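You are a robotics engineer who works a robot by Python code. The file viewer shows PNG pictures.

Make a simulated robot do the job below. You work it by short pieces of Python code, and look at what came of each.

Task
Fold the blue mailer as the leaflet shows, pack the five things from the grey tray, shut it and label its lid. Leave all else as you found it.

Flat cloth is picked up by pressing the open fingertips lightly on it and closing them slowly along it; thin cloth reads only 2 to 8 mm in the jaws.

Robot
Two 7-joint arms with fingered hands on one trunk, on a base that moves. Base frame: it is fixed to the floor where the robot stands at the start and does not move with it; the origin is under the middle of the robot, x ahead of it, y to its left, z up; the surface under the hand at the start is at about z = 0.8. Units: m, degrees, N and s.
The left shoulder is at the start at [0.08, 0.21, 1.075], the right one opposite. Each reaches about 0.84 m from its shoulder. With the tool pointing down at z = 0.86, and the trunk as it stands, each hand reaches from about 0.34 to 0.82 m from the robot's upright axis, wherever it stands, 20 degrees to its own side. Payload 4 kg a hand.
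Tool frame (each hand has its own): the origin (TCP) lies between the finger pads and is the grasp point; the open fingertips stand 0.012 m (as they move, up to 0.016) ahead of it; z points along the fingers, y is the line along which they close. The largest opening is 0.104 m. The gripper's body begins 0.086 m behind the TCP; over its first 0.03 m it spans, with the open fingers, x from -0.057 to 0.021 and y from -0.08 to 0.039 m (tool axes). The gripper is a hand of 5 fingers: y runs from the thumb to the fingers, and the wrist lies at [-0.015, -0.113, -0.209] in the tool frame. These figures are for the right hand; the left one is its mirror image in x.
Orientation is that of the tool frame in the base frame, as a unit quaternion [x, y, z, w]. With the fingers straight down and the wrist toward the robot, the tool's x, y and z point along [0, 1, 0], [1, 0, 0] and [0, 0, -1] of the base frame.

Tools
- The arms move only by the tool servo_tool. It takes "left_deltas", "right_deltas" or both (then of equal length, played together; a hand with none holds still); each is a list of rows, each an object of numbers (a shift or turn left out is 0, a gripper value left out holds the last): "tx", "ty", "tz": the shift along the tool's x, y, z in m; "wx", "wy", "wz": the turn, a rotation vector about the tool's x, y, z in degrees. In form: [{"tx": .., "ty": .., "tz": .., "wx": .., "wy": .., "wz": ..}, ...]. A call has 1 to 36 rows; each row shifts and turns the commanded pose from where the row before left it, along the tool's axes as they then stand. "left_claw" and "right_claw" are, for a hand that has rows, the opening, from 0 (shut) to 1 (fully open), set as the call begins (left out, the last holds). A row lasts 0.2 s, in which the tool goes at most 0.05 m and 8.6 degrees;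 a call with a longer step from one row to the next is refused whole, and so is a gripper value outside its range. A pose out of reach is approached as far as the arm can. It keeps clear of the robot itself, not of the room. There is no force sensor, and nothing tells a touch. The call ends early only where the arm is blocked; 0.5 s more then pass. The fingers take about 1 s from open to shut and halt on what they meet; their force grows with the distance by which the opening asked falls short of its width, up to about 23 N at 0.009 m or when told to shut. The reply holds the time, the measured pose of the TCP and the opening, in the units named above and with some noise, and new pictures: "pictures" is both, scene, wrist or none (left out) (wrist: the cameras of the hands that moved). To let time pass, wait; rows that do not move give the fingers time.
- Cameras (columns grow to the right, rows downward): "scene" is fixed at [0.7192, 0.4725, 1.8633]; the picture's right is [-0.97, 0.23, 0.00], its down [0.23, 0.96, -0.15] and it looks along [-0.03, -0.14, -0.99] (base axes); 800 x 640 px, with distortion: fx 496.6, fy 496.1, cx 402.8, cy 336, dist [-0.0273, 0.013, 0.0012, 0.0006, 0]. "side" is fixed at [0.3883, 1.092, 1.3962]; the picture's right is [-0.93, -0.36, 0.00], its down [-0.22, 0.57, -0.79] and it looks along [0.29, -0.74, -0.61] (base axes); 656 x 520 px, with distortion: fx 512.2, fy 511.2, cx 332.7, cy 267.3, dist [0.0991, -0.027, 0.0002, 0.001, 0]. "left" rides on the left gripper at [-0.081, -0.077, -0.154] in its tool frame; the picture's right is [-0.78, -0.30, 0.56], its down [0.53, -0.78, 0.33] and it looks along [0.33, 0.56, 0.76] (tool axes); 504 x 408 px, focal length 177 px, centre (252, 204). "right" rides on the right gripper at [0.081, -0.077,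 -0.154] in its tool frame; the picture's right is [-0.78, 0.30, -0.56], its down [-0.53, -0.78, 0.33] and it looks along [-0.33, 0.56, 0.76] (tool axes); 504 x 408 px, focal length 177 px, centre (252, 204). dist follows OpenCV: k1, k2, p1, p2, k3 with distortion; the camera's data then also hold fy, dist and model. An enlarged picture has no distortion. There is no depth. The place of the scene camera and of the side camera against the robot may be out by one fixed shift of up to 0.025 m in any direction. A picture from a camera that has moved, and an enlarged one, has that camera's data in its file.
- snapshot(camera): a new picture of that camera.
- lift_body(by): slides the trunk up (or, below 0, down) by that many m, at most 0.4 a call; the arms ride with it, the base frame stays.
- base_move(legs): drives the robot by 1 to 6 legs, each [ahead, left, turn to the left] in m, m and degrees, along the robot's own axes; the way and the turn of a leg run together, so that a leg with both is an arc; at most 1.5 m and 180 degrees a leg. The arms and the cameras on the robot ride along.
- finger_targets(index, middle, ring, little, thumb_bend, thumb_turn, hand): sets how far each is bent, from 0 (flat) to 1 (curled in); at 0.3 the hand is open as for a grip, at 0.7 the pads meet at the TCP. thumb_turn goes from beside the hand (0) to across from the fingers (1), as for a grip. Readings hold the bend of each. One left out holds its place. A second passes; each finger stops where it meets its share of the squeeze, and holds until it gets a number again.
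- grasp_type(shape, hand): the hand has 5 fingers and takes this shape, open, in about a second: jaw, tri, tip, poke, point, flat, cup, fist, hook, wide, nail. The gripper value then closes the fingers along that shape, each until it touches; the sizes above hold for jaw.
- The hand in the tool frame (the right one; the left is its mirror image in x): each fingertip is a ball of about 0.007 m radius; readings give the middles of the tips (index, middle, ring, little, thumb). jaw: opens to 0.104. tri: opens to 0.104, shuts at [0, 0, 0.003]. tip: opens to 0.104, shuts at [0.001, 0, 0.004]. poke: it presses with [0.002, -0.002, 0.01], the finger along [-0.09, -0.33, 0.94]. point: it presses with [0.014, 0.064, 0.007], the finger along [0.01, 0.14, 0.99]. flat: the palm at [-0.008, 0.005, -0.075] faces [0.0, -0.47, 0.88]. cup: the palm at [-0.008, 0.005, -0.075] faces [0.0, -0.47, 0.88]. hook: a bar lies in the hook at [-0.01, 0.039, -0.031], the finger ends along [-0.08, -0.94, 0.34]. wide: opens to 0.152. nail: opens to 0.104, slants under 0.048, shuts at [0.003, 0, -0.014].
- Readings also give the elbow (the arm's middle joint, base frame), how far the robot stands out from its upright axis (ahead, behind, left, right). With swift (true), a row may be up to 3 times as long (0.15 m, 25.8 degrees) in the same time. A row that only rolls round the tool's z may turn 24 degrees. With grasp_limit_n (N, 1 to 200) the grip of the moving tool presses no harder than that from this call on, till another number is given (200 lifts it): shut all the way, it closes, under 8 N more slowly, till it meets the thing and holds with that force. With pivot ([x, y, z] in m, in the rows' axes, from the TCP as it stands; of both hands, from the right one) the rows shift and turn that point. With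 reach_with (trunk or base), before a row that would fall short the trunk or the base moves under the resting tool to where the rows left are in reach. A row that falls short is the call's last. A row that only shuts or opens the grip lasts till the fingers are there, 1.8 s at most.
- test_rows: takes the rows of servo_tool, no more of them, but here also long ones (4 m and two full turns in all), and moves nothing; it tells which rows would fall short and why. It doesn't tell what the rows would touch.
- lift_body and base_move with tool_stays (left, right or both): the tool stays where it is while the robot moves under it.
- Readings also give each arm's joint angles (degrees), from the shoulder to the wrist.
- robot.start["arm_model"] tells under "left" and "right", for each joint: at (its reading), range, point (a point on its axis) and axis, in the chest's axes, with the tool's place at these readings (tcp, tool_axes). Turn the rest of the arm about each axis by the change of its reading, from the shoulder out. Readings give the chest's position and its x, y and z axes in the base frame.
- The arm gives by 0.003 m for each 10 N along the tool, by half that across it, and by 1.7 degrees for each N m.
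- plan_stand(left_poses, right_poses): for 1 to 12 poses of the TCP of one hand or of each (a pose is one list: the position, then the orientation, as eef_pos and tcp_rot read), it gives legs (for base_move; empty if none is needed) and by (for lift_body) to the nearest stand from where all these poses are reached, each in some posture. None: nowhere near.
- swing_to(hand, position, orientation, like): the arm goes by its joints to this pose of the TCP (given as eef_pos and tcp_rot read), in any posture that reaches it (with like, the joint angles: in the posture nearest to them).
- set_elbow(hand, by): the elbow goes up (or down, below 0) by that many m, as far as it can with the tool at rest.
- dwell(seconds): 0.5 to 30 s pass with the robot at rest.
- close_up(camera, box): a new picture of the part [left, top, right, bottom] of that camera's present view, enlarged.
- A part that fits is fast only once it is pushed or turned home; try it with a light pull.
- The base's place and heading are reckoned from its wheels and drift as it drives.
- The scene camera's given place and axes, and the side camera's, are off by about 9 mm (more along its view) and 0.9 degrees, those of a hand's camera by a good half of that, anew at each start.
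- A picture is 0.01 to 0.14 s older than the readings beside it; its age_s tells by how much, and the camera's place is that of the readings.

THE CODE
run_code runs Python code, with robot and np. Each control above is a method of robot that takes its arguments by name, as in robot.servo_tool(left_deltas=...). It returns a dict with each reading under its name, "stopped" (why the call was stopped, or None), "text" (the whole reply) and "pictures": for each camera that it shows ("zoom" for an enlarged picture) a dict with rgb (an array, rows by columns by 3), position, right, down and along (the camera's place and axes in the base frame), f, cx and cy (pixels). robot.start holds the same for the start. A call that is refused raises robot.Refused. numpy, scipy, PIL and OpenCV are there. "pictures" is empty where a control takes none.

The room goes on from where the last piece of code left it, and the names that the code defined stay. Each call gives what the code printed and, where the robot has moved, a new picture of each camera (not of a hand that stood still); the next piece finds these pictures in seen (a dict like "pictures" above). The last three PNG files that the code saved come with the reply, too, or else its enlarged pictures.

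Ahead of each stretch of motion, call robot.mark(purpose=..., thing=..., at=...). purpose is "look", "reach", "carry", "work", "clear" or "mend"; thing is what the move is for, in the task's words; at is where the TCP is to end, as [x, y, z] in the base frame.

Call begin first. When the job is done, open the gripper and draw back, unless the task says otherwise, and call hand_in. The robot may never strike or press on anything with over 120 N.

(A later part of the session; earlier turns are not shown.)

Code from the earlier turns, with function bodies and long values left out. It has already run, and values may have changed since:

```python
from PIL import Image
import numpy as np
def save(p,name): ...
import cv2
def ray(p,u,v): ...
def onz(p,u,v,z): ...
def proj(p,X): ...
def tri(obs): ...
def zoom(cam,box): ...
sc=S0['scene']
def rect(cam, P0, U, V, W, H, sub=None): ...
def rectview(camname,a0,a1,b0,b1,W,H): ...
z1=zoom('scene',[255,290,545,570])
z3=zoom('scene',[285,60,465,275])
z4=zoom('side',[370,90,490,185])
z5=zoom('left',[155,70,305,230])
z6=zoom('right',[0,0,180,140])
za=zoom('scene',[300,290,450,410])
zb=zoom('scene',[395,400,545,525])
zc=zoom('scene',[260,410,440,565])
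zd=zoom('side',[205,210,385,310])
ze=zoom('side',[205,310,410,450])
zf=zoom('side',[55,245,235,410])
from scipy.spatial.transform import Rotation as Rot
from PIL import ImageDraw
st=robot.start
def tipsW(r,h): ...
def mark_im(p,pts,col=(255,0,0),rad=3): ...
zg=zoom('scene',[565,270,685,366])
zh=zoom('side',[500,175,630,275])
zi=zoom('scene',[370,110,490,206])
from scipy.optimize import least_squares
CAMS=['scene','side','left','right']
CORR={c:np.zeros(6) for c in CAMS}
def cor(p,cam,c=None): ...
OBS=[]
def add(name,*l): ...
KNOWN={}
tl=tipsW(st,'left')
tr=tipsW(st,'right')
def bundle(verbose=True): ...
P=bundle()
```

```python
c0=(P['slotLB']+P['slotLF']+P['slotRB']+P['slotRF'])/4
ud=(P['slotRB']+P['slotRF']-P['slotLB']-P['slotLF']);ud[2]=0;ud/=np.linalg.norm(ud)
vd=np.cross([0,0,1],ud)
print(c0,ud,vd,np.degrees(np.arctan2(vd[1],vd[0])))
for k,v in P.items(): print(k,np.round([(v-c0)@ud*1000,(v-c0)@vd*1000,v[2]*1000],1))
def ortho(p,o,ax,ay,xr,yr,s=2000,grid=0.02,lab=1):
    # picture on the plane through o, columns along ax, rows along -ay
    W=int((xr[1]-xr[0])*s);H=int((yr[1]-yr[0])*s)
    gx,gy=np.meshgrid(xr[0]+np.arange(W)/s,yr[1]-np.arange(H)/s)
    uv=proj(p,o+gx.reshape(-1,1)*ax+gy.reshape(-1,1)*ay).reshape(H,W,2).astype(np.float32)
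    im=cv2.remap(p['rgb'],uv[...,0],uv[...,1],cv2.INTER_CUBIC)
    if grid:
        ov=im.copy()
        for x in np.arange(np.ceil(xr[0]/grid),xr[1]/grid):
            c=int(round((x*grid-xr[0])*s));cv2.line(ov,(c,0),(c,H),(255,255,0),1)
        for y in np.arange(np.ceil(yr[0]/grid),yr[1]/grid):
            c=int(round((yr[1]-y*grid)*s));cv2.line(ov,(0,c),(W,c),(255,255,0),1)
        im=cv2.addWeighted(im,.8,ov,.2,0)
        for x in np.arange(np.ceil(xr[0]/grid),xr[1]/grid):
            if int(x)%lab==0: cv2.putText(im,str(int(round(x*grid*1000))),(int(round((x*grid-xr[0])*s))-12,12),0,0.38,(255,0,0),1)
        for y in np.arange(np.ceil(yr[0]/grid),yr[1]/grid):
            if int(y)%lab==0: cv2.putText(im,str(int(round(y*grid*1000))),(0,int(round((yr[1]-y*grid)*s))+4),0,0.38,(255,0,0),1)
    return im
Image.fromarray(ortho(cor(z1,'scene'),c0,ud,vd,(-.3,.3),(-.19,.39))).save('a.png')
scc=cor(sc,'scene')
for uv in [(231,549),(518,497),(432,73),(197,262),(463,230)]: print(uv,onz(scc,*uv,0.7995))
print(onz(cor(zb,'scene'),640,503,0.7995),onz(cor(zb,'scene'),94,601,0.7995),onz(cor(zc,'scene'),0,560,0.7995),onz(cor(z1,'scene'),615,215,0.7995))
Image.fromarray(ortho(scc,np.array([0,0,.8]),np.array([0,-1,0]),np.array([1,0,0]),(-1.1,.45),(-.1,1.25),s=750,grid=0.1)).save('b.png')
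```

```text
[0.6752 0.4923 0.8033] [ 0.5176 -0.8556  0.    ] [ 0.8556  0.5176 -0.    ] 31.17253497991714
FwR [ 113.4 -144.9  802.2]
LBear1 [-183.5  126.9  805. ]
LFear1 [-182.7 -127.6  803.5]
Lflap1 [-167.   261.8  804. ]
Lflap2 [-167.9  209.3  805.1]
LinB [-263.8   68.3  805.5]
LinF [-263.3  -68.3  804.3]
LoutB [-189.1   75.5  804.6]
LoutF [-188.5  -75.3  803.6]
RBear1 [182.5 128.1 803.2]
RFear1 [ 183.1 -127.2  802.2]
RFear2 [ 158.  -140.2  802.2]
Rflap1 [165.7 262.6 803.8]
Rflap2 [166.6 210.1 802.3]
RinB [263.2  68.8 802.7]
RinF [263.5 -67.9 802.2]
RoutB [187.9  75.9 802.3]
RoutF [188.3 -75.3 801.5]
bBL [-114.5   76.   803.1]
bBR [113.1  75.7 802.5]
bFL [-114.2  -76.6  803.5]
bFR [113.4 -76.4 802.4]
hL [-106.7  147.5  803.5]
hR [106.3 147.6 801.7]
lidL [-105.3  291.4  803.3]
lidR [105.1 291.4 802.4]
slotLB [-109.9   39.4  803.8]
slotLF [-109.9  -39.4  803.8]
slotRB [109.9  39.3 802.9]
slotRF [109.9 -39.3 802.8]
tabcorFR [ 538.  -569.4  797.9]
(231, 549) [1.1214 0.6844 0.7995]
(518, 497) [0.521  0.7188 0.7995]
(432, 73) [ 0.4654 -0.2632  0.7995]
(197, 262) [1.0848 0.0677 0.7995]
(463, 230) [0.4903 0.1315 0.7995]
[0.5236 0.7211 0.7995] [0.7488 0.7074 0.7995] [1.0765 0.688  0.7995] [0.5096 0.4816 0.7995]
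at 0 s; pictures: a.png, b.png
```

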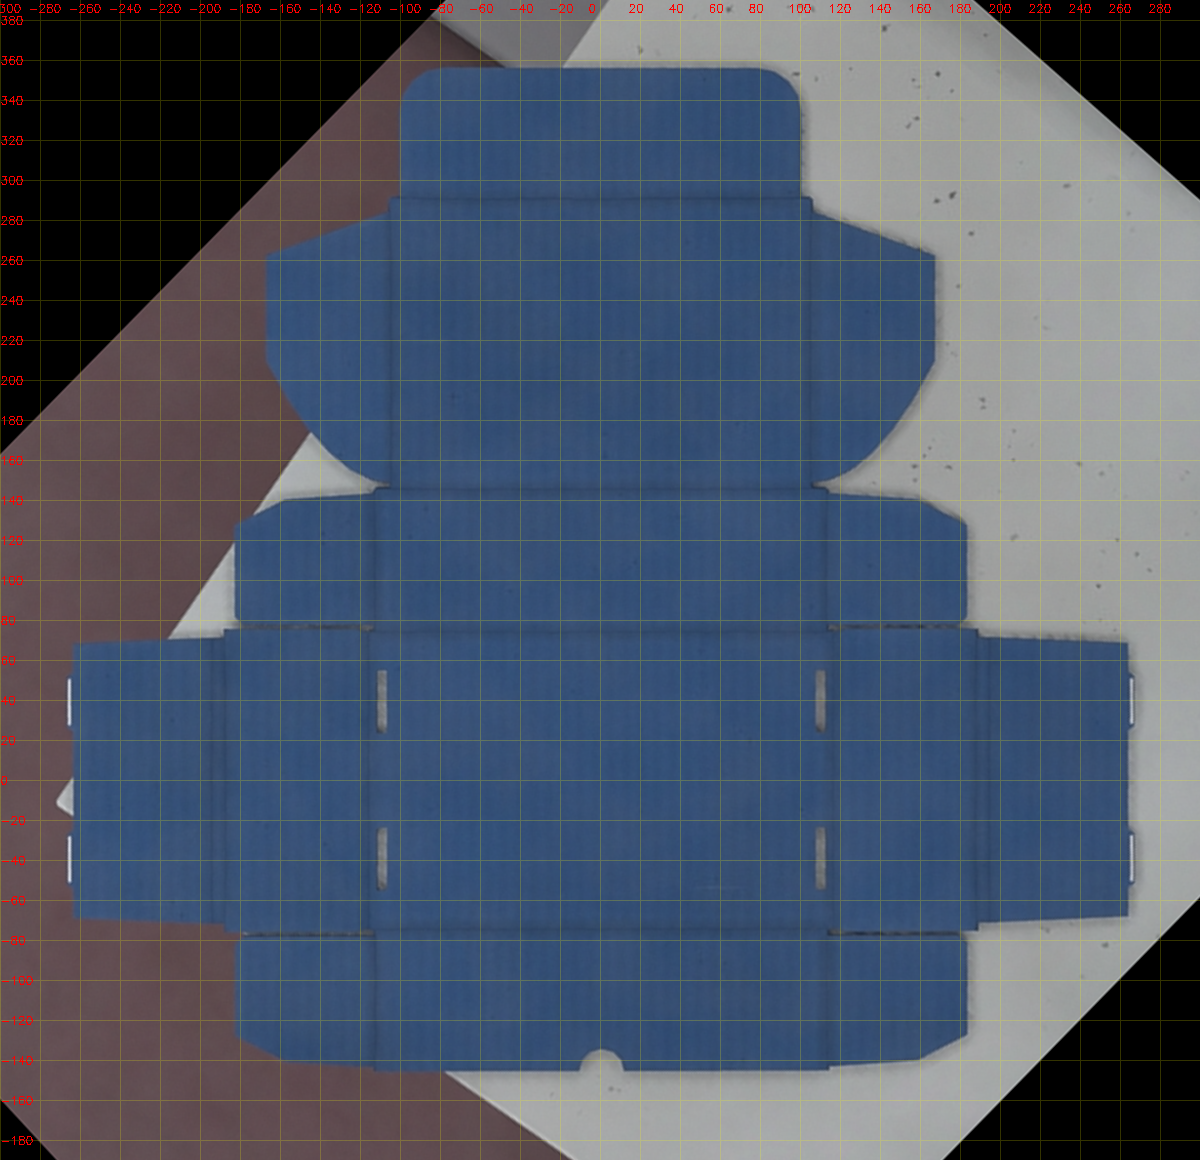

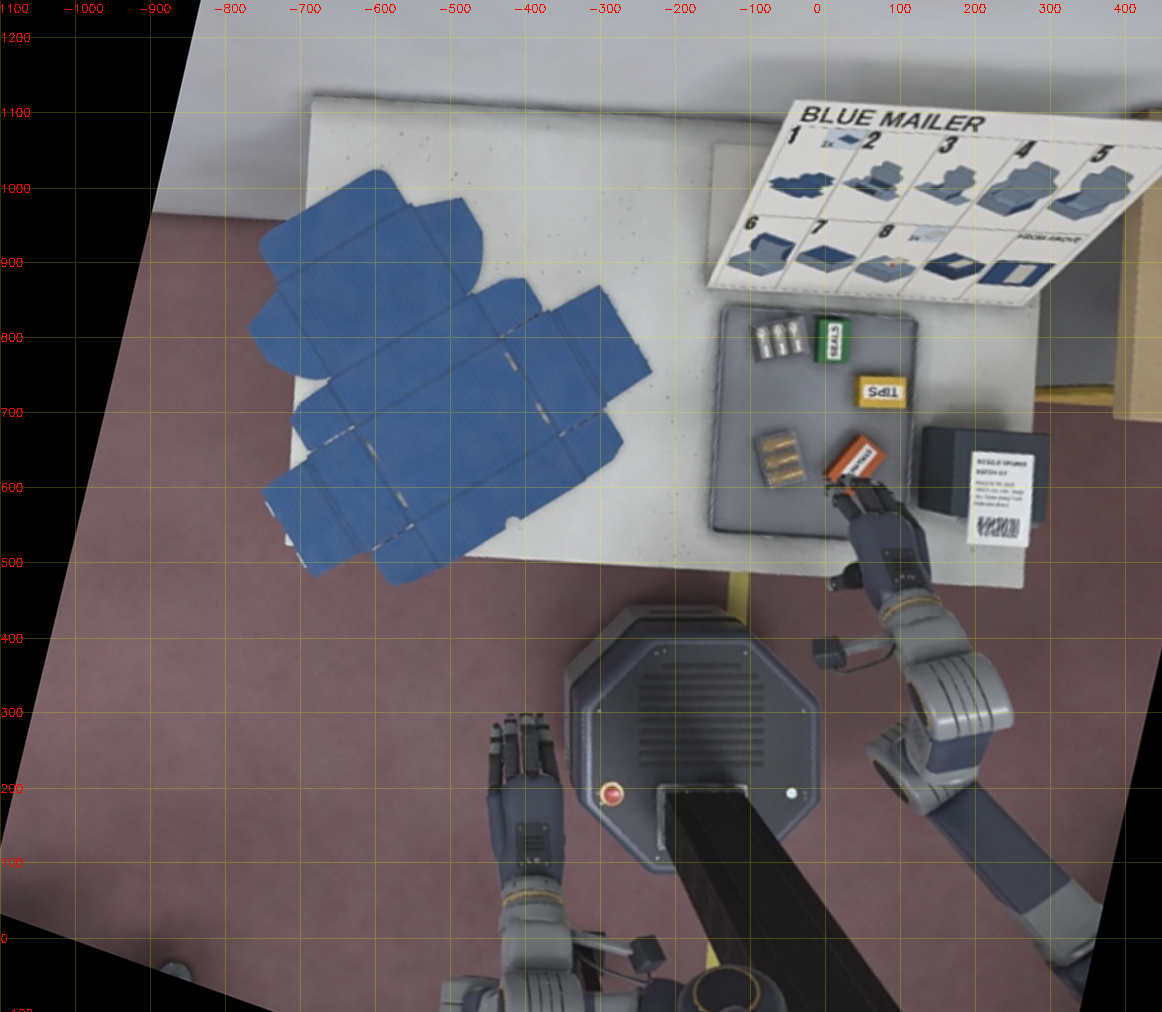

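```python
def pose(r,h): return np.array(r[h+'_eef_pos'],float),Rot.from_quat(r[h+'_tcp_rot']).as_matrix()
pl,Rl=pose(st,'left');pr,Rr=pose(st,'right')
G=cor(zg,'scene');H=cor(zh,'side')
for n,a,b in [('liMCP',(422,426),(305,148)),('liPIP',(290,455),(204,245)),('liDIP',(226,466),(145,292)),('liT',(180,474),(98,316)),('riMCP',(355,368),(262,112)),('riPIP',(205,402),(128,220)),('riDIP',(140,424),(80,300)),('miMCP',(315,296),(247,66)),('miPIP',(148,341),(97,180))]:
    X,e=tri([(G,*a),(H,*b)]);print(n,np.round(Rl.T@(X-pl)*1000,1),e)
def on_plane(p,u,v,o,n):
    a,d=ray(p,u,v);return a+d*((o-a)@n)/(d@n)
for n,b in [('th0',(530,120)),('th1',(535,200)),('th2',(538,316)),('thT',(543,383)),('nail_lo',(572,410)),('nail_hi',(578,378)),('thend',(543,411))]:
    print(n,np.round(Rl.T@(on_plane(H,*b,pl,Rl[:,0])-pl)*1000,1))
I=cor(zi,'scene');Z4=cor(z4,'side')
for n,a,b in [('inMCP',(298,382),(265,95)),('inPIP',(250,455),(212,196)),('inDIP',(222,497),(187,252)),('th1',(520,345),(445,180)),('th0',(520,310),(425,80))]:
    X,e=tri([(I,*a),(Z4,*b)]);print(n,np.round(Rr.T@(X-pr)*1000,1),e)
save(zoom('side',[390,0,656,260]),'a.png');save(zoom('scene',[560,90,800,360]),'b.png');save(zoom('scene',[380,0,660,200]),'c.png')
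```

```text
liMCP [ 49.4  20.6 -82.8] [0.0004, 0.0004]
liPIP [ 47.4  38.4 -48.7] [0.0013, 0.0013]
liDIP [ 45.7  48.7 -30.9] [0.0009, 0.0009]
liT [ 44.7  57.9 -20.6] [0.0002, 0.0002]
riMCP [ 31.   31.4 -80.7] [0.0, 0.0]
riPIP [ 28.5  55.4 -42. ] [0.0005, 0.0005]
riDIP [ 28.7  62.6 -14.7] [0.0, 0.0]
miMCP [ 10.8  36.6 -82.5] [0.0003, 0.0003]
miPIP [  9.1  65.1 -41.2] [0.0003, 0.0003]
th0 [ -0.  -34.  -75.2]
th1 [ -0.  -41.8 -53. ]
th2 [ -0.  -52.5 -19.1]
thT [  0.  -59.6   1.1]
nail_lo [ -0.  -68.9   7.7]
nail_hi [  0.  -67.3  -2.5]
thend [  0.  -62.2   9.8]
inMCP [ 11.1  30.6 -77.9] [0.0014, 0.0014]
inPIP [ 10.5  45.4 -36.5] [0.0004, 0.0004]
inDIP [ 10.1  53.5 -12.3] [0.0002, 0.0002]
th1 [  1.6 -38.9 -51.2] [0.0015, 0.0015]
th0 [ 12.6 -30.1 -92.6] [0.0008, 0.0008]
at 0 s; pictures: a.png, b.png, c.png
```

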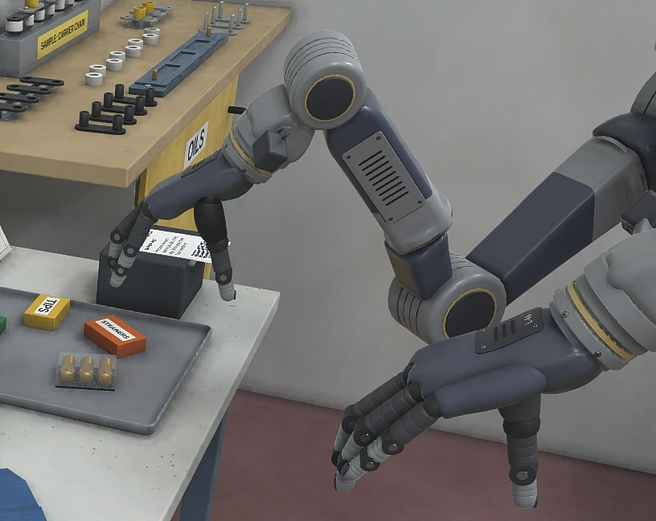

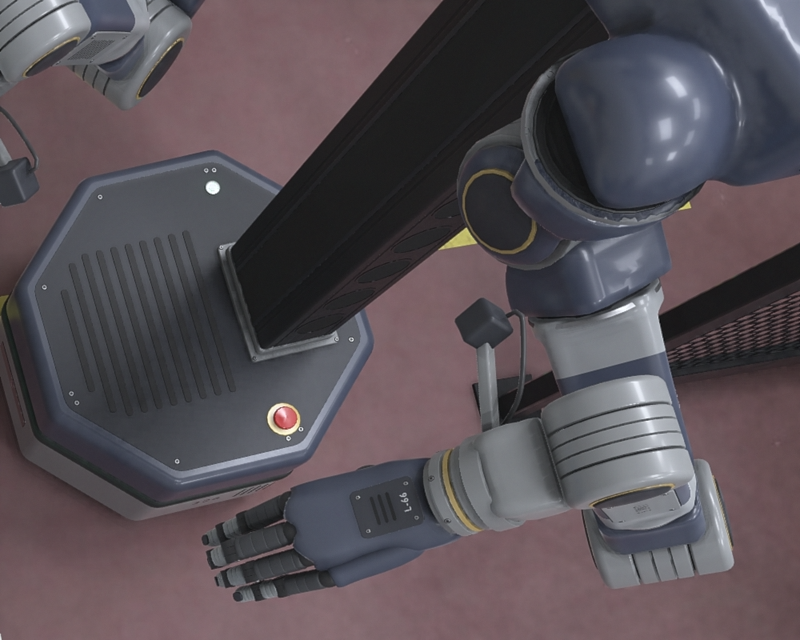

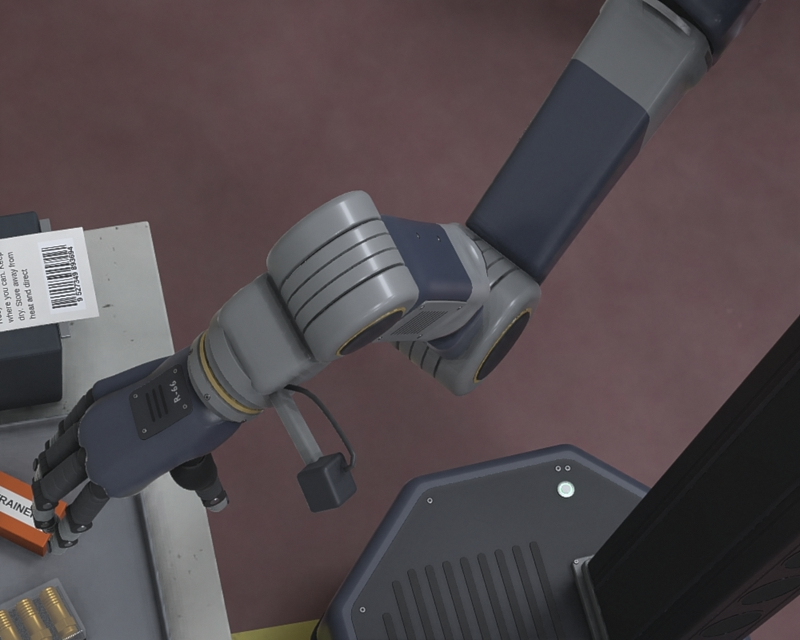

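```python
Image.fromarray(ortho(scc,np.array([0,0,0.]),np.array([0,-1,0]),np.array([1,0,0]),(-1.5,.9),(-1.0,1.4),s=450,grid=0.1,lab=2)).save('a.png')
save(zoom('scene',[680,400,800,640]),'b.png')
AM=robot.start['arm_model']
def rotm(a,t):
    K=np.array([[0,-a[2],a[1]],[a[2],0,-a[0]],[-a[1],a[0],0]]);return np.eye(3)+np.sin(t)*K+(1-np.cos(t))*K@K
ARM={}
for h in('left','right'):
    m=AM[h];ax=np.array(m['axis']);ax/=np.linalg.norm(ax,axis=1)[:,None]
    T=np.array(m['tool_axes']).T;U_,_,Vt=np.linalg.svd(T)
    ARM[h]=dict(at=np.radians(m['at']),rng=np.radians(m['range']),pt=np.array(m['point']),ax=ax,tcp=np.array(m['tcp']),R=U_@Vt)
def fk(h,q):
    m=ARM[h];R=np.eye(3);t=np.zeros(3);pts=[];axs=[]
    for i in range(7):
        pts.append(R@m['pt'][i]+t);axs.append(R@m['ax'][i])
        Ri=rotm(m['ax'][i],q[i]-m['at'][i]);t=t+R@(m['pt'][i]-Ri@m['pt'][i]);R=R@Ri
    return R@m['tcp']+t,R@m['R'],np.array(pts),np.array(axs)
def ik(h,p,R,q0,it=60):
    m=ARM[h];q=q0.copy();lo=m['rng'][:,0]+0.02;hi=m['rng'][:,1]-0.02;mid=(lo+hi)/2
    for k in range(it):
        pp,RR,pts,axs=fk(h,q)
        e=np.concatenate([p-pp,0.25*Rot.from_matrix(R@RR.T).as_rotvec()])
        if np.linalg.norm(e)<3e-4 and k>3: break
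        J=np.vstack([np.cross(axs,pp-pts).T,0.25*axs.T])
        w=np.ones(7)
        for _ in range(2):
            Jw=J*w;Ji=Jw.T@np.linalg.inv(Jw@Jw.T+2e-4*np.eye(6))
            x=(q-mid)/(hi-mid);g=-0.08*np.sign(x)*np.abs(x)**5*w
            dq=Ji@e+(np.eye(7)-Ji@Jw)@g
            w=np.where(((q+dq>hi)|(q+dq<lo))&((q>hi-1e-3)|(q<lo+1e-3)),0,w)
        dq*=min(1,0.3/max(1e-9,np.abs(dq).max()))
        q=np.clip(q+dq,lo,hi)
    return q,np.linalg.norm(e)
for h in('left','right'):
    p,R,pts,axs=fk(h,ARM[h]['at']);print(h,(pts-p)@R,axs[-1]@R)
```

```text
left [[-0.1916 -0.2142 -0.1815]
 [-0.1915 -0.2143 -0.1115]
 [-0.112  -0.2365 -0.0756]
 [ 0.0642 -0.3001  0.0213]
 [ 0.035  -0.242  -0.0521]
 [ 0.015  -0.1135 -0.2093]
 [ 0.015  -0.0713 -0.1534]] [-0.0001 -0.6018 -0.7987]
right [[-0.2562 -0.4758 -0.2212]
 [-0.2561 -0.4759 -0.1512]
 [-0.2119 -0.4132 -0.1039]
 [-0.1143 -0.2762  0.0233]
 [-0.0883 -0.2322 -0.0604]
 [-0.015  -0.1135 -0.2093]
 [-0.015  -0.0714 -0.1533]] [0.     0.6018 0.7987]
at 0 s; pictures: a.png, b.png
```

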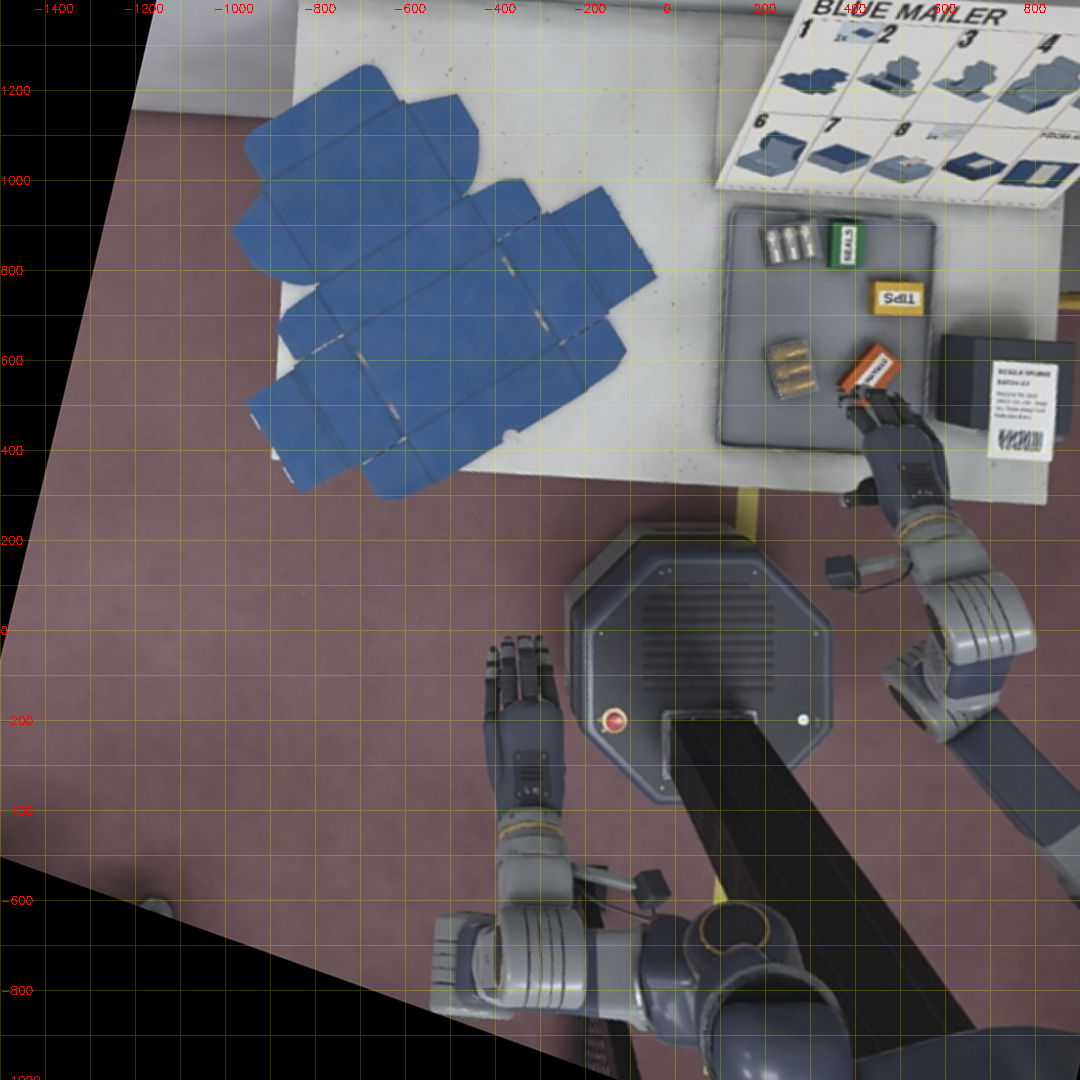

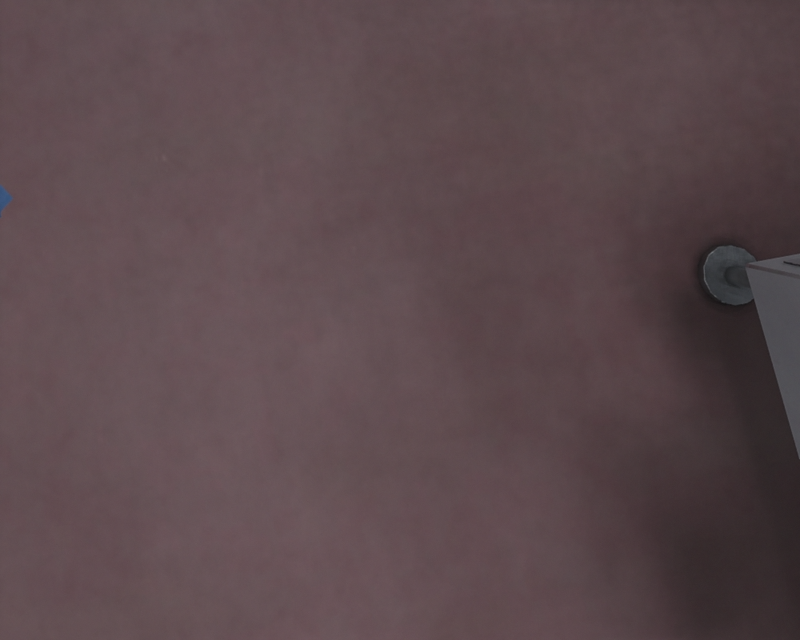

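```python
robot.mark(purpose='reach',thing='blue mailer',at=[0.82,0.73,0.79])
cur=robot.grasp_type(shape='point',hand='left');print(cur['text'])
print(cur['left_tcp_rot'],cur['left_eef_pos'])
zg2=zoom('scene',[565,270,685,366]); mark_im(cor(zg2,'scene'),tipsW(cur,'left')).save('a.png')
zh2=zoom('side',[500,175,630,275]); mark_im(cor(zh2,'side'),tipsW(cur,'left')).save('b.png')
```

```text
t: 1.6
left_eef_pos: [0.2952, 0.4026, 0.9629]
left_tcp_rot: [0.707, 0.708, -0.002, 0.001]
left_opening: 0.0
left_shape: point
left_bend: [0.28, 0.98, 0.98, 0.96, 0.99, 0.6]
left_fingertips: [[-0.0142, 0.0644, -0.0009], [0.0101, -0.0075, -0.0546], [0.025, -0.0104, -0.0599], [0.0382, -0.0108, -0.0609], [-0.019, 0.0335, -0.027]]
left_joint angles: [-74.3, -66.6, 136.1, 123.2, 87.3, -103.7, 5.8]
left_elbow: [-0.0056, 0.4667, 0.9399]
right_eef_pos: [0.5578, 0.0473, 0.9228]
right_tcp_rot: [0.707, 0.708, -0.001, 0.0]
right_opening: 0.1034
right_shape: jaw
right_bend: [0.3, 0.3, 0.3, 0.3, 0.3, 0.97]
right_fingertips: [[0.0065, 0.0577, 0.0029], [-0.0109, 0.0593, 0.004], [-0.0284, 0.0588, -0.0001], [-0.0434, 0.0564, -0.0189], [-0.0005, -0.0586, 0.0019]]
right_joint angles: [-35.2, 58.5, 2.3, 78.5, -22.0, -103.5, 21.7]
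right_elbow: [0.2781, -0.0675, 0.8994]
trunk travel left (down, up): [-0.45, 0.39]
robot x, y, heading: [-0.0009, 0.0011, -0.3]
stands out: [0.634, 0.27, 0.53, 0.298]
chest position: [0.0007, 0.0011, 1.0757]
chest axes: [[1.0, 0.0, -0.0018], [0.0, 1.0, -0.0017], [0.0018, 0.0017, 1.0]]
[0.707, 0.708, -0.002, 0.001] [0.2952, 0.4026, 0.9629]
at 2 s; pictures: scene, left, side, a.png, b.png
```

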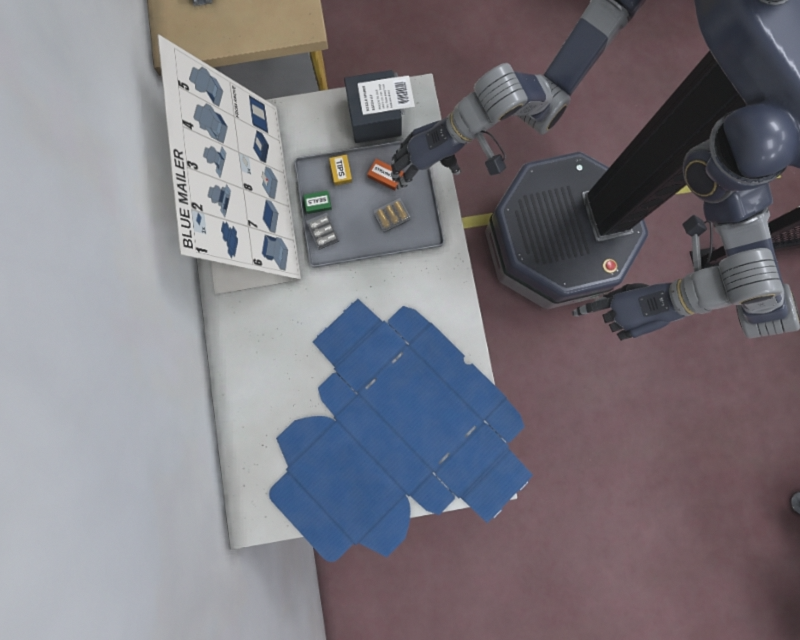

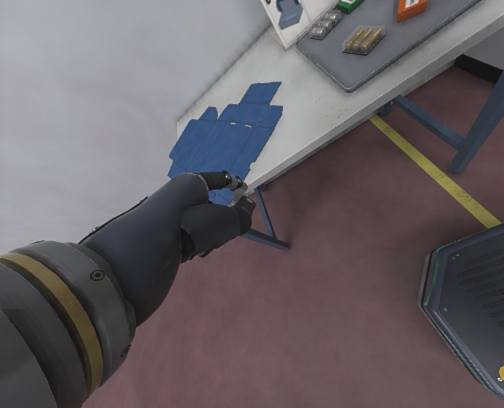

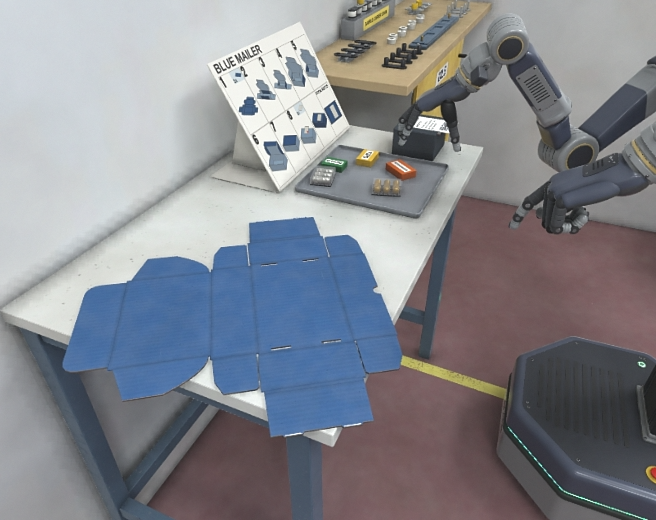

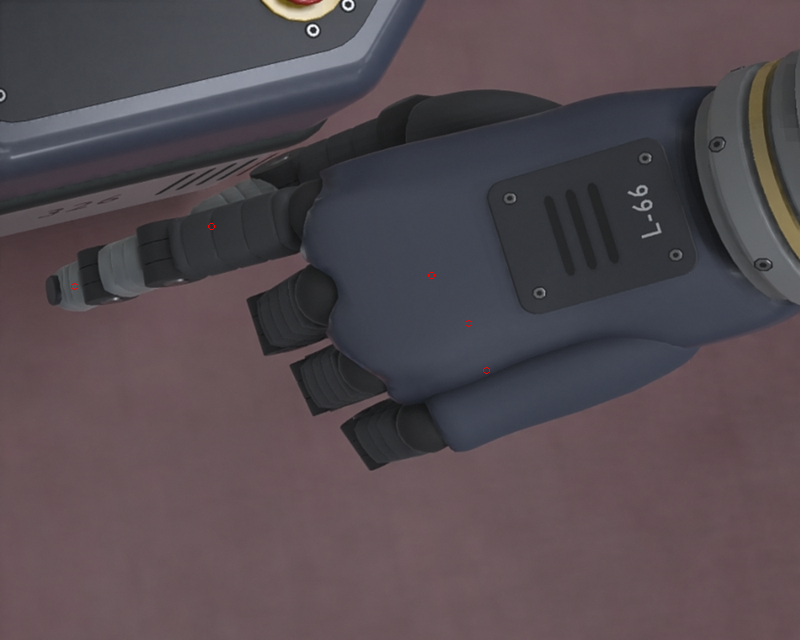

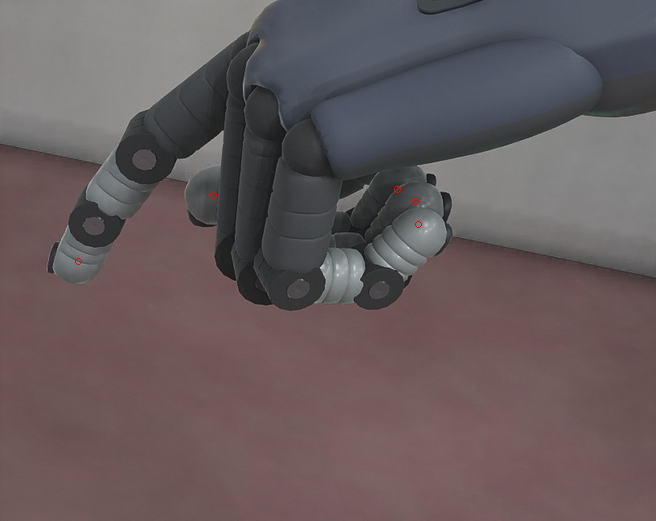

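```python
MCP=np.array([[12,30,-80],[-10,35,-83],[-30,30,-81],[-49,21,-83]])/1000
FL=np.array([[45,26,16],[50,28,17],[46,26,16],[38.5,20.5,14]])/1000
def seg(a,b,ra,rb,tag,step=0.005):
    n=max(2,int(np.linalg.norm(b-a)/step)+1)
    return [(*(a+(b-a)*t),ra+(rb-ra)*t,tag) for t in np.linspace(0,1,n)]
TAGS=['index','middle','ring','little','thumb','palm','wrist','cam','itip','forearm','upper']
def hand_model(h,tips):
    tips=np.array(tips,float).copy()
    if h=='left': tips[:,0]*=-1
    S=[]
    for i in range(4):
        d=tips[i]-MCP[i];L=FL[i];D=np.hypot(d[1],d[2])
        fs=np.linspace(0,2.0,200);zz=L[0]+L[1]*np.exp(-1j*fs)+L[2]*np.exp(-1.7j*fs)
        k=np.argmin(np.abs(np.abs(zz)-D));f=fs[k]
        a=np.angle(d[2]+1j*d[1])-np.angle(zz[k])
        c1=L[0]*np.exp(1j*a);c2=c1+L[1]*np.exp(1j*(a-f))
        p1=MCP[i]+[d[0]*.5,c1.imag,c1.real];p2=MCP[i]+[d[0]*.8,c2.imag,c2.real]
        S+=seg(MCP[i],p1,.010,.009,i)+seg(p1,p2,.009,.008,i)+seg(p2,tips[i],.008,.0072,8 if i==0 else i,0.003)
    t0=np.array([8,-30,-86])/1000;d=tips[4]-t0;D=np.linalg.norm(d);e=d/D
    o=np.array([0.3,-1,0.3]);o-=e*(o@e);o/=np.linalg.norm(o);bul=np.sqrt(max(0,.046**2-(D/2)**2))*.8
    t1=t0+d*.38+o*bul;t2=t0+d*.76+o*bul*.8
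    S+=seg(t0,t1,.017,.014,4)+seg(t1,t2,.011,.010,4)+seg(t2,tips[4],.009,.008,4,0.003)
    for i in range(4):
        b=np.array([-.015+(MCP[i][0]+.018)*.7,-.038,-.113])
        S+=seg(MCP[i]+[0,-.008,-.004],b,.012,.017,5,0.008)
    S+=seg(np.array([-.015,-.052,-.128]),np.array([-.015,-.095,-.185]),.032,.036,6,0.012)
    S+=[(-.015,-.1135,-.2093,.052,6)]
    S+=[(.083,-.082,-.161,.022,7)]+seg(np.array([.081,-.08,-.16]),np.array([.0,-.075,-.158]),.008,.008,7,0.01)
    S=np.array(S)
    if h=='left': S[:,0]*=-1
    return S
def place(S,p,R):
    W=S.copy();W[:,:3]=p+S[:,:3]@R.T;return W
def draw_sph(pic,W,col=(255,0,0),im=None):
    im=im or Image.fromarray(pic['rgb'].copy());d=ImageDraw.Draw(im)
    uv=proj(pic,W[:,:3]);dep=(W[:,:3]-pic['position'])@pic['along']
    for (u,v),r,z in zip(uv,W[:,3],dep):
        if z>0.03: r=r*pic['f']/z;d.ellipse([u-r,v-r,u+r,v+r],outline=col)
    return im
HL=hand_model('left',cur['left_fingertips']);HR=hand_model('right',cur['right_fingertips'])
POINT={'left':np.array(cur['left_fingertips']),'right':np.array(cur['left_fingertips'])*[-1,1,1]}
draw_sph(cor(zh2,'side'),place(HL,*pose(cur,'left'))[::2]).save('a.png')
draw_sph(cor(zoom('scene',[380,30,600,200]),'scene'),place(HR,*pose(cur,'right'))[::2]).save('b.png')
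draw_sph(cor(zoom('side',[385,5,560,165]),'side'),place(HR,*pose(cur,'right'))[::2]).save('c.png')
```

```text
at 2 s; pictures: a.png, b.png, c.png
```

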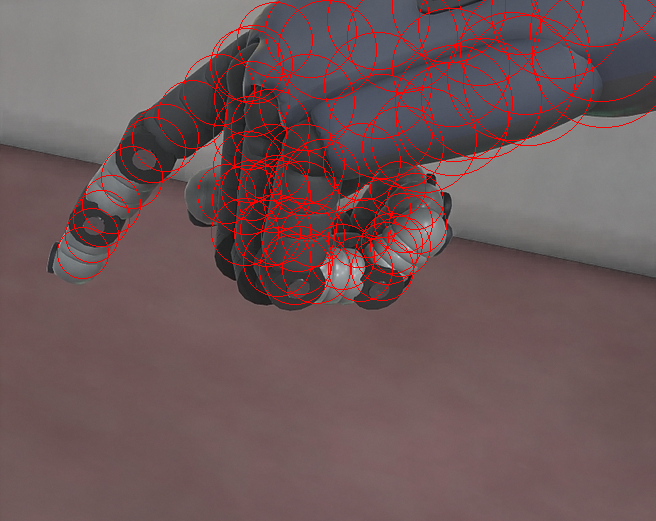

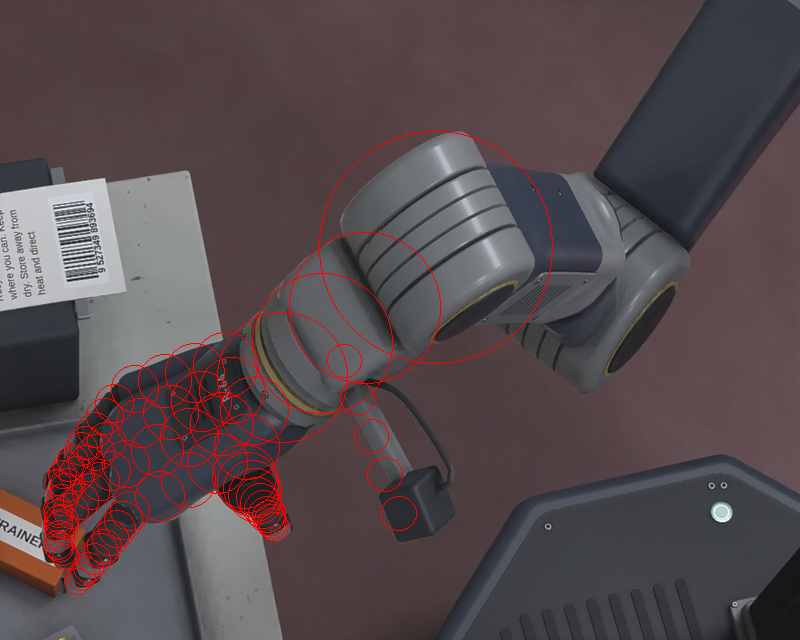

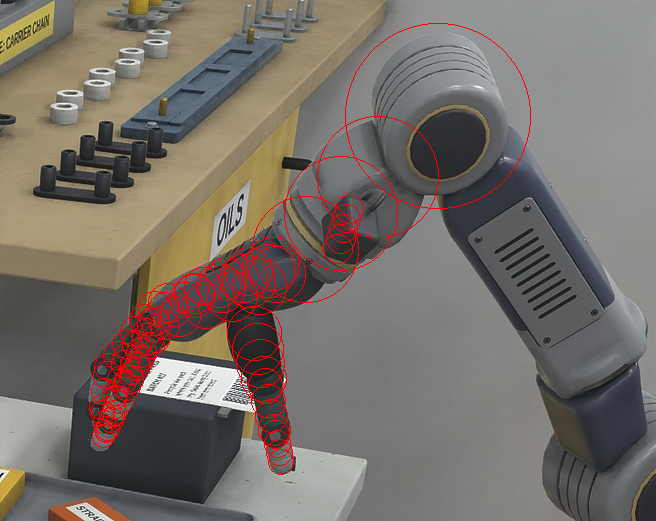

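```python
ZT=0.800; TH=0.003
def mm(l): return np.array(l,float)/1000
def mir(P_): return [(-a,b) for a,b in P_][::-1]
earB=[(112.5,77.5),(179,77.5),(183,81),(183,127.5),(158,140.5),(112.5,143)]
earF=[(a,-b) for a,b in earB][::-1]
flap=[(105,148),(116,150),(127,156),(138,166),(150,182),(167,210),(167,262),(105,285)]
outw=[(116,-75.5),(187.5,-75.5),(187.5,75.5),(116,75.5)];strip=[(187.5,-72),(194,-72),(194,72),(187.5,72)]
inw=[(194,-72),(263.5,-68),(263.5,-52),(267,-51),(267,-28),(263.5,-27),(263.5,27),(267,28),(267,51),(263.5,52),(263.5,68),(194,72)]
# name: parent, hinge point, hinge axis (positive folds up), polygon
PAN={'base':(None,None,None,[(-116,-75),(116,-75),(116,75),(-116,75)]),
 'F':('base',(0,-75),(-1,0),[(-112.5,-75),(-112.5,-145),(-11,-145),(-8,-137),(0,-134),(8,-137),(11,-145),(112.5,-145),(112.5,-75)]),
 'B':('base',(0,75),(1,0),[(-112.5,75),(112.5,75),(112.5,146),(-112.5,146)]),
 'lid':('B',(0,146),(1,0),[(-105,146),(105,146),(105,291),(-105,291)]),
 'tuck':('lid',(0,291),(1,0),[(-100,291),(100,291),(100,337),(94,350),(81,356),(-81,356),(-94,350),(-100,337)])}
for s,sg in(('R',1),('L',-1)):
    f=(lambda x:x) if sg>0 else mir
    PAN['eF'+s]=('F',(112.5*sg,0),(0,-sg),f(earF));PAN['eB'+s]=('B',(112.5*sg,0),(0,-sg),f(earB))
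    PAN['fl'+s]=('lid',(105*sg,0),(0,-sg),f(flap))
    PAN['o'+s]=('base',(116*sg,0),(0,-sg),f(outw));PAN['s'+s]=('o'+s,(187.5*sg,0),(0,-sg),f(strip));PAN['i'+s]=('s'+s,(194*sg,0),(0,-sg),f(inw))
class Box:
    def __init__(s,x,y,hd,**a): s.x,s.y,s.hd=x,y,hd;s.a={k:0. for k in PAN};s.a.update(a);s.dz=0.
    def w(s,**a):
        b=Box(s.x,s.y,s.hd,**{**s.a,**a});b.dz=s.dz;return b
    @property
    def R(s): return rotm(np.array([0,0,1.]),np.radians(s.hd-90))
    @property
    def o(s): return np.array([s.x,s.y,ZT+s.dz])
    def W(s,*q): return s.o+s.R@mm(q if len(q)==3 else q[0])
    def B(s,X): return (np.array(X)-s.o)@s.R*1000
    def frames(s):
        T={'base':(s.R,s.o+[0,0,TH/2])}
        for k,(par,hp,ax,poly) in PAN.items():
            if par is None: continue
            R,t=T[par];Rk=rotm(np.array([*ax,0.]),np.radians(s.a[k]));h=mm([*hp,0])
            T[k]=(R@Rk,t+R@(h-Rk@h))
        return T
    def pt(s,k,a,b,n=0):
        R,t=s.frames()[k];return t+R@mm([a,b,n])
    def dist(s,W):
        out={}
        for k,(R,t) in s.frames().items():
            q=(W[:,:3]-t)@R;A=mm(PAN[k][3]);Bq=np.roll(A,-1,0);E=Bq-A
            D=q[:,None,:2]-A[None];tt=np.clip((D*E).sum(2)/(E*E).sum(1),0,1)
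            d2=np.linalg.norm(D-tt[...,None]*E,axis=2).min(1)
            cr=((A[None,:,1]>q[:,None,1])!=(Bq[None,:,1]>q[:,None,1]))&(q[:,None,0]<A[None,:,0]+E[None,:,0]*(q[:,None,1]-A[None,:,1])/np.where(E[:,1]==0,1e-9,E[:,1])[None])
            d2[cr.sum(1)%2==1]=0
            out[k]=np.hypot(d2,np.maximum(np.abs(q[:,2])-TH/2,0))-W[:,3]
        return out
    def draw(s,pic,im=None,col=(255,255,0),only=None):
        im=im or Image.fromarray(pic['rgb'].copy());d=ImageDraw.Draw(im)
        for k,(R,t) in s.frames().items():
            if only and k not in only: continue
            A=np.c_[mm(PAN[k][3]),np.zeros(len(PAN[k][3]))]@R.T+t
            if ((A-pic['position'])@pic['along']).min()<0.02: continue
            uv=proj(pic,A);d.line([tuple(x) for x in uv]+[tuple(uv[0])],fill=col)
        return im
TC=np.array([0.5236,0.7211]);ta=np.radians(-3.4);TX=np.array([np.cos(ta),np.sin(ta)]);TY=np.array([np.sin(ta),-np.cos(ta)])
def tabxy(X): X=np.array(X)[...,:2]-TC;return np.stack([X@TX,X@TY],-1)
def table_dist(W):
    q=np.c_[tabxy(W[:,:3]),W[:,2]];lo=np.array([0,0,ZT-0.09]);hi=np.array([.6,.985,ZT])
    d=np.maximum(lo-q,q-hi);return np.linalg.norm(np.maximum(d,0),axis=1)+np.minimum(d.max(1),0)-W[:,3]
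def clear(box,W,lim=0.008):
    D=box.dist(W) if box is not None else {};D['table']=table_dist(W);o=[]
    for k,d in D.items():
        for tg in np.unique(W[:,4]):
            m=d[W[:,4]==tg].min()
            if m<lim:o.append((round(m*1000,1),f'{TAGS[int(tg)]}-{k}'))
    return ' '.join(f'{b}:{a}' for a,b in sorted(o)[:7])
def unit(v): v=np.array(v,float);return v/np.linalg.norm(v)
def frame(z,y):
    z=unit(z);y=unit(np.array(y)-z*(np.array(y)@z));return np.stack([np.cross(y,z),y,z],1)
def Rf(hd,pitch,roll=0,lean=23):
    # finger heading (base, deg), pitch down, roll about the finger (clockwise seen from behind)
    a,b=np.radians([hd,pitch]);e=np.array([np.cos(a)*np.cos(b),np.sin(a)*np.cos(b),-np.sin(b)]);up=np.array([np.cos(a)*np.sin(b),np.sin(a)*np.sin(b),np.cos(b)])
    return rotm(e,np.radians(roll))@frame(e,up)@rotm(np.array([1.,0,0]),np.radians(lean))
def at(X,R,tp): return (np.array(X)-R@np.array(tp),R)
def chestT(x,y,hd,z): return np.array([x,y,z]),rotm(np.array([0,0,1.]),np.radians(hd))
def ikW(h,pR,ch,q0):
    o,C=ch;return ik(h,C.T@(pR[0]-o),C.T@pR[1],q0)
def armW(h,q,ch):
    o,C=ch;p,R,pts,ax=fk(h,q);pts=pts@C.T+o
    return np.array(seg(pts[3],pts[4],.055,.04,9,0.02)+seg(pts[4],pts[5],.04,.04,9,0.02)+seg(pts[1],pts[3],.05,.05,10,0.03))
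A=Box(c0[0],c0[1],31.17)
print(Rf(0,0)@unit([0,.39,.92]))
A.draw(cor(z1,'scene')).save('a.png')
ITIP={h:POINT[h][0] for h in POINT}
def show_ik(h,name,pR,ch,q):
    q,e=ikW(h,pR,ch,q);el=armW(h,q,ch)[0]
    print(f'{name:12s}',np.round(np.degrees(q)).astype(int),'err',round(e,3),'elbow',np.round(el[:3],2));return q
Bp=Box(0.622,0.505,-18,B=90)
print(tabxy(Bp.W(263,-68,0)),tabxy(Bp.W(-263,-68,0)),tabxy(Bp.W(-263,68,0)),tabxy(Bp.W(116,-75,0)),tabxy(Bp.W(30,-145,0)))
def hold_R(b,h,roll,yaw=0):
    sg=1 if h=='right' else -1
    return b.R@rotm(np.array([0,0,1.]),np.radians(-sg*yaw))@rotm(np.array([1.,0,0]),np.radians(roll))@frame([0,0,-1],[-sg,0,0])
for stand in [(0.14,0.60,-12,1.175),(0.12,0.55,-5,1.175)]:
    ch=chestT(*stand);print(stand)
    q=ARM['right']['at']
    q=show_ik('right','holdA',(A.W(45,-5,10),hold_R(A,'right',28)),ch,q)
    q=show_ik('right','holdB',(Bp.W(45,-5,10),hold_R(Bp,'right',5)),ch,q)
    q=show_ik('right','eBR0',at(Bp.W(170,88,50),Rf(-18+70,45),ITIP['right']),ch,q)
    q=show_ik('right','eBR1',at(Bp.W(100,20,50),Rf(-18+80,45),ITIP['right']),ch,q)
    q=show_ik('right','sideR0',at(Bp.W(250,-60,-12),Rf(-18+40,15),ITIP['right']),ch,q)
    q=show_ik('right','sideR1',(Bp.W(112,0,40),hold_R(Bp,'right',0)),ch,q)
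    q=ARM['left']['at']
    q=show_ik('left','lid0',at(A.W(-140,235,-14),Rf(31-50,15),ITIP['left']),ch,q)
    q=show_ik('left','lid45',at(A.W(-100,180,90),Rf(31-80,15),ITIP['left']),ch,q)
    q=show_ik('left','b90',at(A.W(-100,84,55),Rf(31-98,30),ITIP['left']),ch,q)
    q=show_ik('left','f0',at(Bp.W(30,-138,-12),Rf(-18-45,15),ITIP['left']),ch,q)
    q=show_ik('left','f120',at(Bp.W(-30,-55,55),Rf(-18-45,25),ITIP['left']),ch,q)
    q=show_ik('left','eBL0',at(Bp.W(-170,88,50),Rf(-18-70,45),ITIP['left']),ch,q)
    q=show_ik('left','holdL',(Bp.W(-45,-5,10),hold_R(Bp,'left',5)),ch,q)
    q=show_ik('left','sideL0',at(Bp.W(-250,-55,-12),Rf(-18-60,15),ITIP['left']),ch,q)
```

```text
[ 1.      0.     -0.0005]
[-0.0211  0.4473] [ 0.1115 -0.0618] [ 0.2431 -0.0275] [0.0092 0.3032] [-0.0368  0.2024]
(0.14, 0.6, -12, 1.175)
holdA        [  -2   49   -7   44   50  -96 -132] err 0.0 elbow [0.38 0.34 0.96]
holdB        [ -6  27  -4  83  36 -93 -68] err 0.0 elbow [0.29 0.36 0.9 ]
eBR0         [ 18  34  12  64  53 -97 -85] err 0.0 elbow [0.31 0.3  0.92]
eBR1         [  12   26    8   76   56 -100  -82] err 0.0 elbow [0.28 0.33 0.9 ]
sideR0       [  26   -7   28   72   93  -89 -114] err 0.0 elbow [0.14 0.42 0.88]
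sideR1       [   0   31    2   83   38 -107  -72] err 0.0 elbow [0.31 0.35 0.91]
lid0         [-106  -37   69   59   52   36   -6] err 0.0 elbow [0.33 0.96 0.94]
lid45        [-106  -41   90   67  -27   39   64] err 0.003 elbow [0.33 0.97 0.95]
b90          [-106  -48   84   75  -49   45   85] err 0.0 elbow [0.35 0.99 0.98]
f0           [-42 -29  19  84 -39  44  40] err 0.0 elbow [0.16 0.92 0.92]
f120         [-76 -37  54  98 -59  29  83] err 0.0 elbow [0.24 0.98 0.94]
eBL0         [-106  -62   81   67  -59   53   99] err 0.171 elbow [0.37 1.03 1.04]
holdL        [-106  -41   77  100 -105   60  116] err 0.134 elbow [0.34 0.97 0.95]
sideL0       [-106  -47   80   36  -24   85   52] err 0.032 elbow [0.35 0.99 0.97]
(0.12, 0.55, -5, 1.175)
holdA        [   0   47   -5   49   49  -94 -128] err 0.0 elbow [0.38 0.31 0.95]
holdB        [ -7  26  -3  85  33 -90 -63] err 0.0 elbow [0.29 0.33 0.9 ]
eBR0         [ 18  29  15  73  52 -95 -81] err 0.0 elbow [0.3  0.29 0.9 ]
eBR1         [ 12  21  11  82  56 -96 -78] err 0.0 elbow [0.27 0.31 0.89]
sideR0       [  25  -16   26   78  101  -81 -117] err 0.0 elbow [0.1  0.39 0.89]
sideR1       [  -3   29    7   86   34 -105  -68] err 0.0 elbow [0.31 0.33 0.9 ]
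lid0         [-106  -23   99   61  163  -26 -142] err 0.038 elbow [0.24 0.86 0.9 ]
lid45        [-106  -45   84   71  163  -36 -121] err 0.054 elbow [0.27 0.96 0.97]
b90          [-106  -47   85   71  125  -46  -90] err 0.074 elbow [0.28 0.96 0.97]
f0           [ -51  -25   33   80  131  -52 -129] err 0.0 elbow [0.13 0.86 0.91]
f120         [-82 -24  73  91 104 -50 -89] err 0.0 elbow [0.19 0.88 0.9 ]
eBL0         [-106  -53   92   71  108  -57  -81] err 0.186 elbow [0.28 0.98 0.99]
holdL        [-106  -41   77   99   77  -62  -69] err 0.169 elbow [0.27 0.94 0.95]
sideL0       [-106  -48   84   39  149  -80 -123] err 0.085 elbow [0.28 0.97 0.97]
at 2 s; pictures: a.png
```

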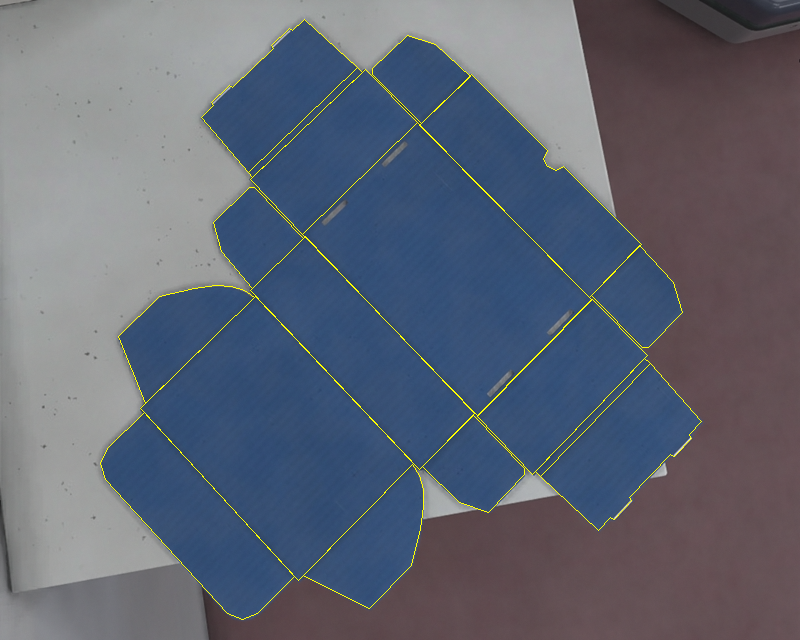

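```python
for stand in [(0.14,0.60,-12,1.175),(0.16,0.60,-12,1.2)]:
    ch=chestT(*stand);print(stand)
    q=np.radians([30,40,0,60,40,-60,-60])
    q=show_ik('left','lid0',at(A.W(-140,235,-14),Rf(31-50,15),ITIP['left']),ch,q)
    q=show_ik('left','lid45',at(A.W(-100,180,90),Rf(31-80,15),ITIP['left']),ch,q)
    q=show_ik('left','b90',at(A.W(-100,84,55),Rf(31-98,30),ITIP['left']),ch,q)
    q=show_ik('left','f0',at(Bp.W(30,-138,-12),Rf(-18-45,15),ITIP['left']),ch,q)
    q=show_ik('left','f120',at(Bp.W(-30,-55,55),Rf(-18-45,25),ITIP['left']),ch,q)
    q=show_ik('left','eBL0',at(Bp.W(-170,88,50),Rf(-18-70,45),ITIP['left']),ch,q)
    q=show_ik('left','holdL',(Bp.W(-45,-5,10),hold_R(Bp,'left',5)),ch,q)
    q=show_ik('left','sideL0',at(Bp.W(-250,-55,-12),Rf(-18-60,15),ITIP['left']),ch,q)
    q=show_ik('left','sideL1',(Bp.W(-112,0,40),hold_R(Bp,'left',0)),ch,q)
print(robot.plan_stand(left_poses=[[*at(A.W(-140,235,-14),Rf(31-50,15),ITIP['left'])[0],*Rot.from_matrix(Rf(31-50,15)).as_quat()]])['text'])
```

```text
(0.14, 0.6, -12, 1.175)
lid0         [  18    7    8   59  120  -38 -128] err 0.0 elbow [0.28 0.79 0.88]
lid45        [ 27  18   3  66  90 -66 -95] err 0.0 elbow [0.33 0.81 0.88]
b90          [ 30  17  -4  75  75 -81 -85] err 0.0 elbow [0.33 0.81 0.88]
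f0           [  27  -26   -9   84   96  -71 -123] err 0.0 elbow [0.12 0.75 0.91]
f120         [ 23 -11  -5  98  78 -69 -89] err 0.0 elbow [0.18 0.77 0.89]
eBL0         [ 25  53  -7  33  64 -94 -97] err 0.0 elbow [0.48 0.84 0.98]
holdL        [  9  34 -23  75  49 -94 -77] err 0.0 elbow [0.41 0.79 0.92]
sideL0       [  47   40   -2   14   78 -107 -128] err 0.0 elbow [0.41 0.89 0.93]
sideL1       [  18   42  -26   70   56 -103  -78] err 0.0 elbow [0.44 0.82 0.94]
(0.16, 0.6, -12, 1.2)
lid0         [  19    5    7   56  125  -42 -135] err 0.0 elbow [0.29 0.79 0.9 ]
lid45        [ 27  15   4  66  92 -68 -99] err 0.0 elbow [0.34 0.8  0.91]
b90          [ 29  13  -3  75  75 -81 -89] err 0.0 elbow [0.33 0.8  0.9 ]
f0           [  28  -27   -8   79   98  -73 -129] err 0.0 elbow [0.13 0.75 0.94]
f120         [ 23 -15  -4  96  80 -68 -95] err 0.0 elbow [0.18 0.77 0.92]
eBL0         [ 24  47  -4  37  61 -94 -98] err 0.0 elbow [0.48 0.83 0.98]
holdL        [  7  28 -21  77  46 -93 -79] err 0.0 elbow [0.41 0.78 0.93]
sideL0       [  48   41   -3    8   76 -107 -134] err 0.0 elbow [0.42 0.89 0.96]
sideL1       [  18   36  -26   73   54 -102  -79] err 0.0 elbow [0.44 0.81 0.95]
legs: [[0.225, 0.3, 0.0]]
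by: -0.1
at 2 s; pictures: scene, side
```

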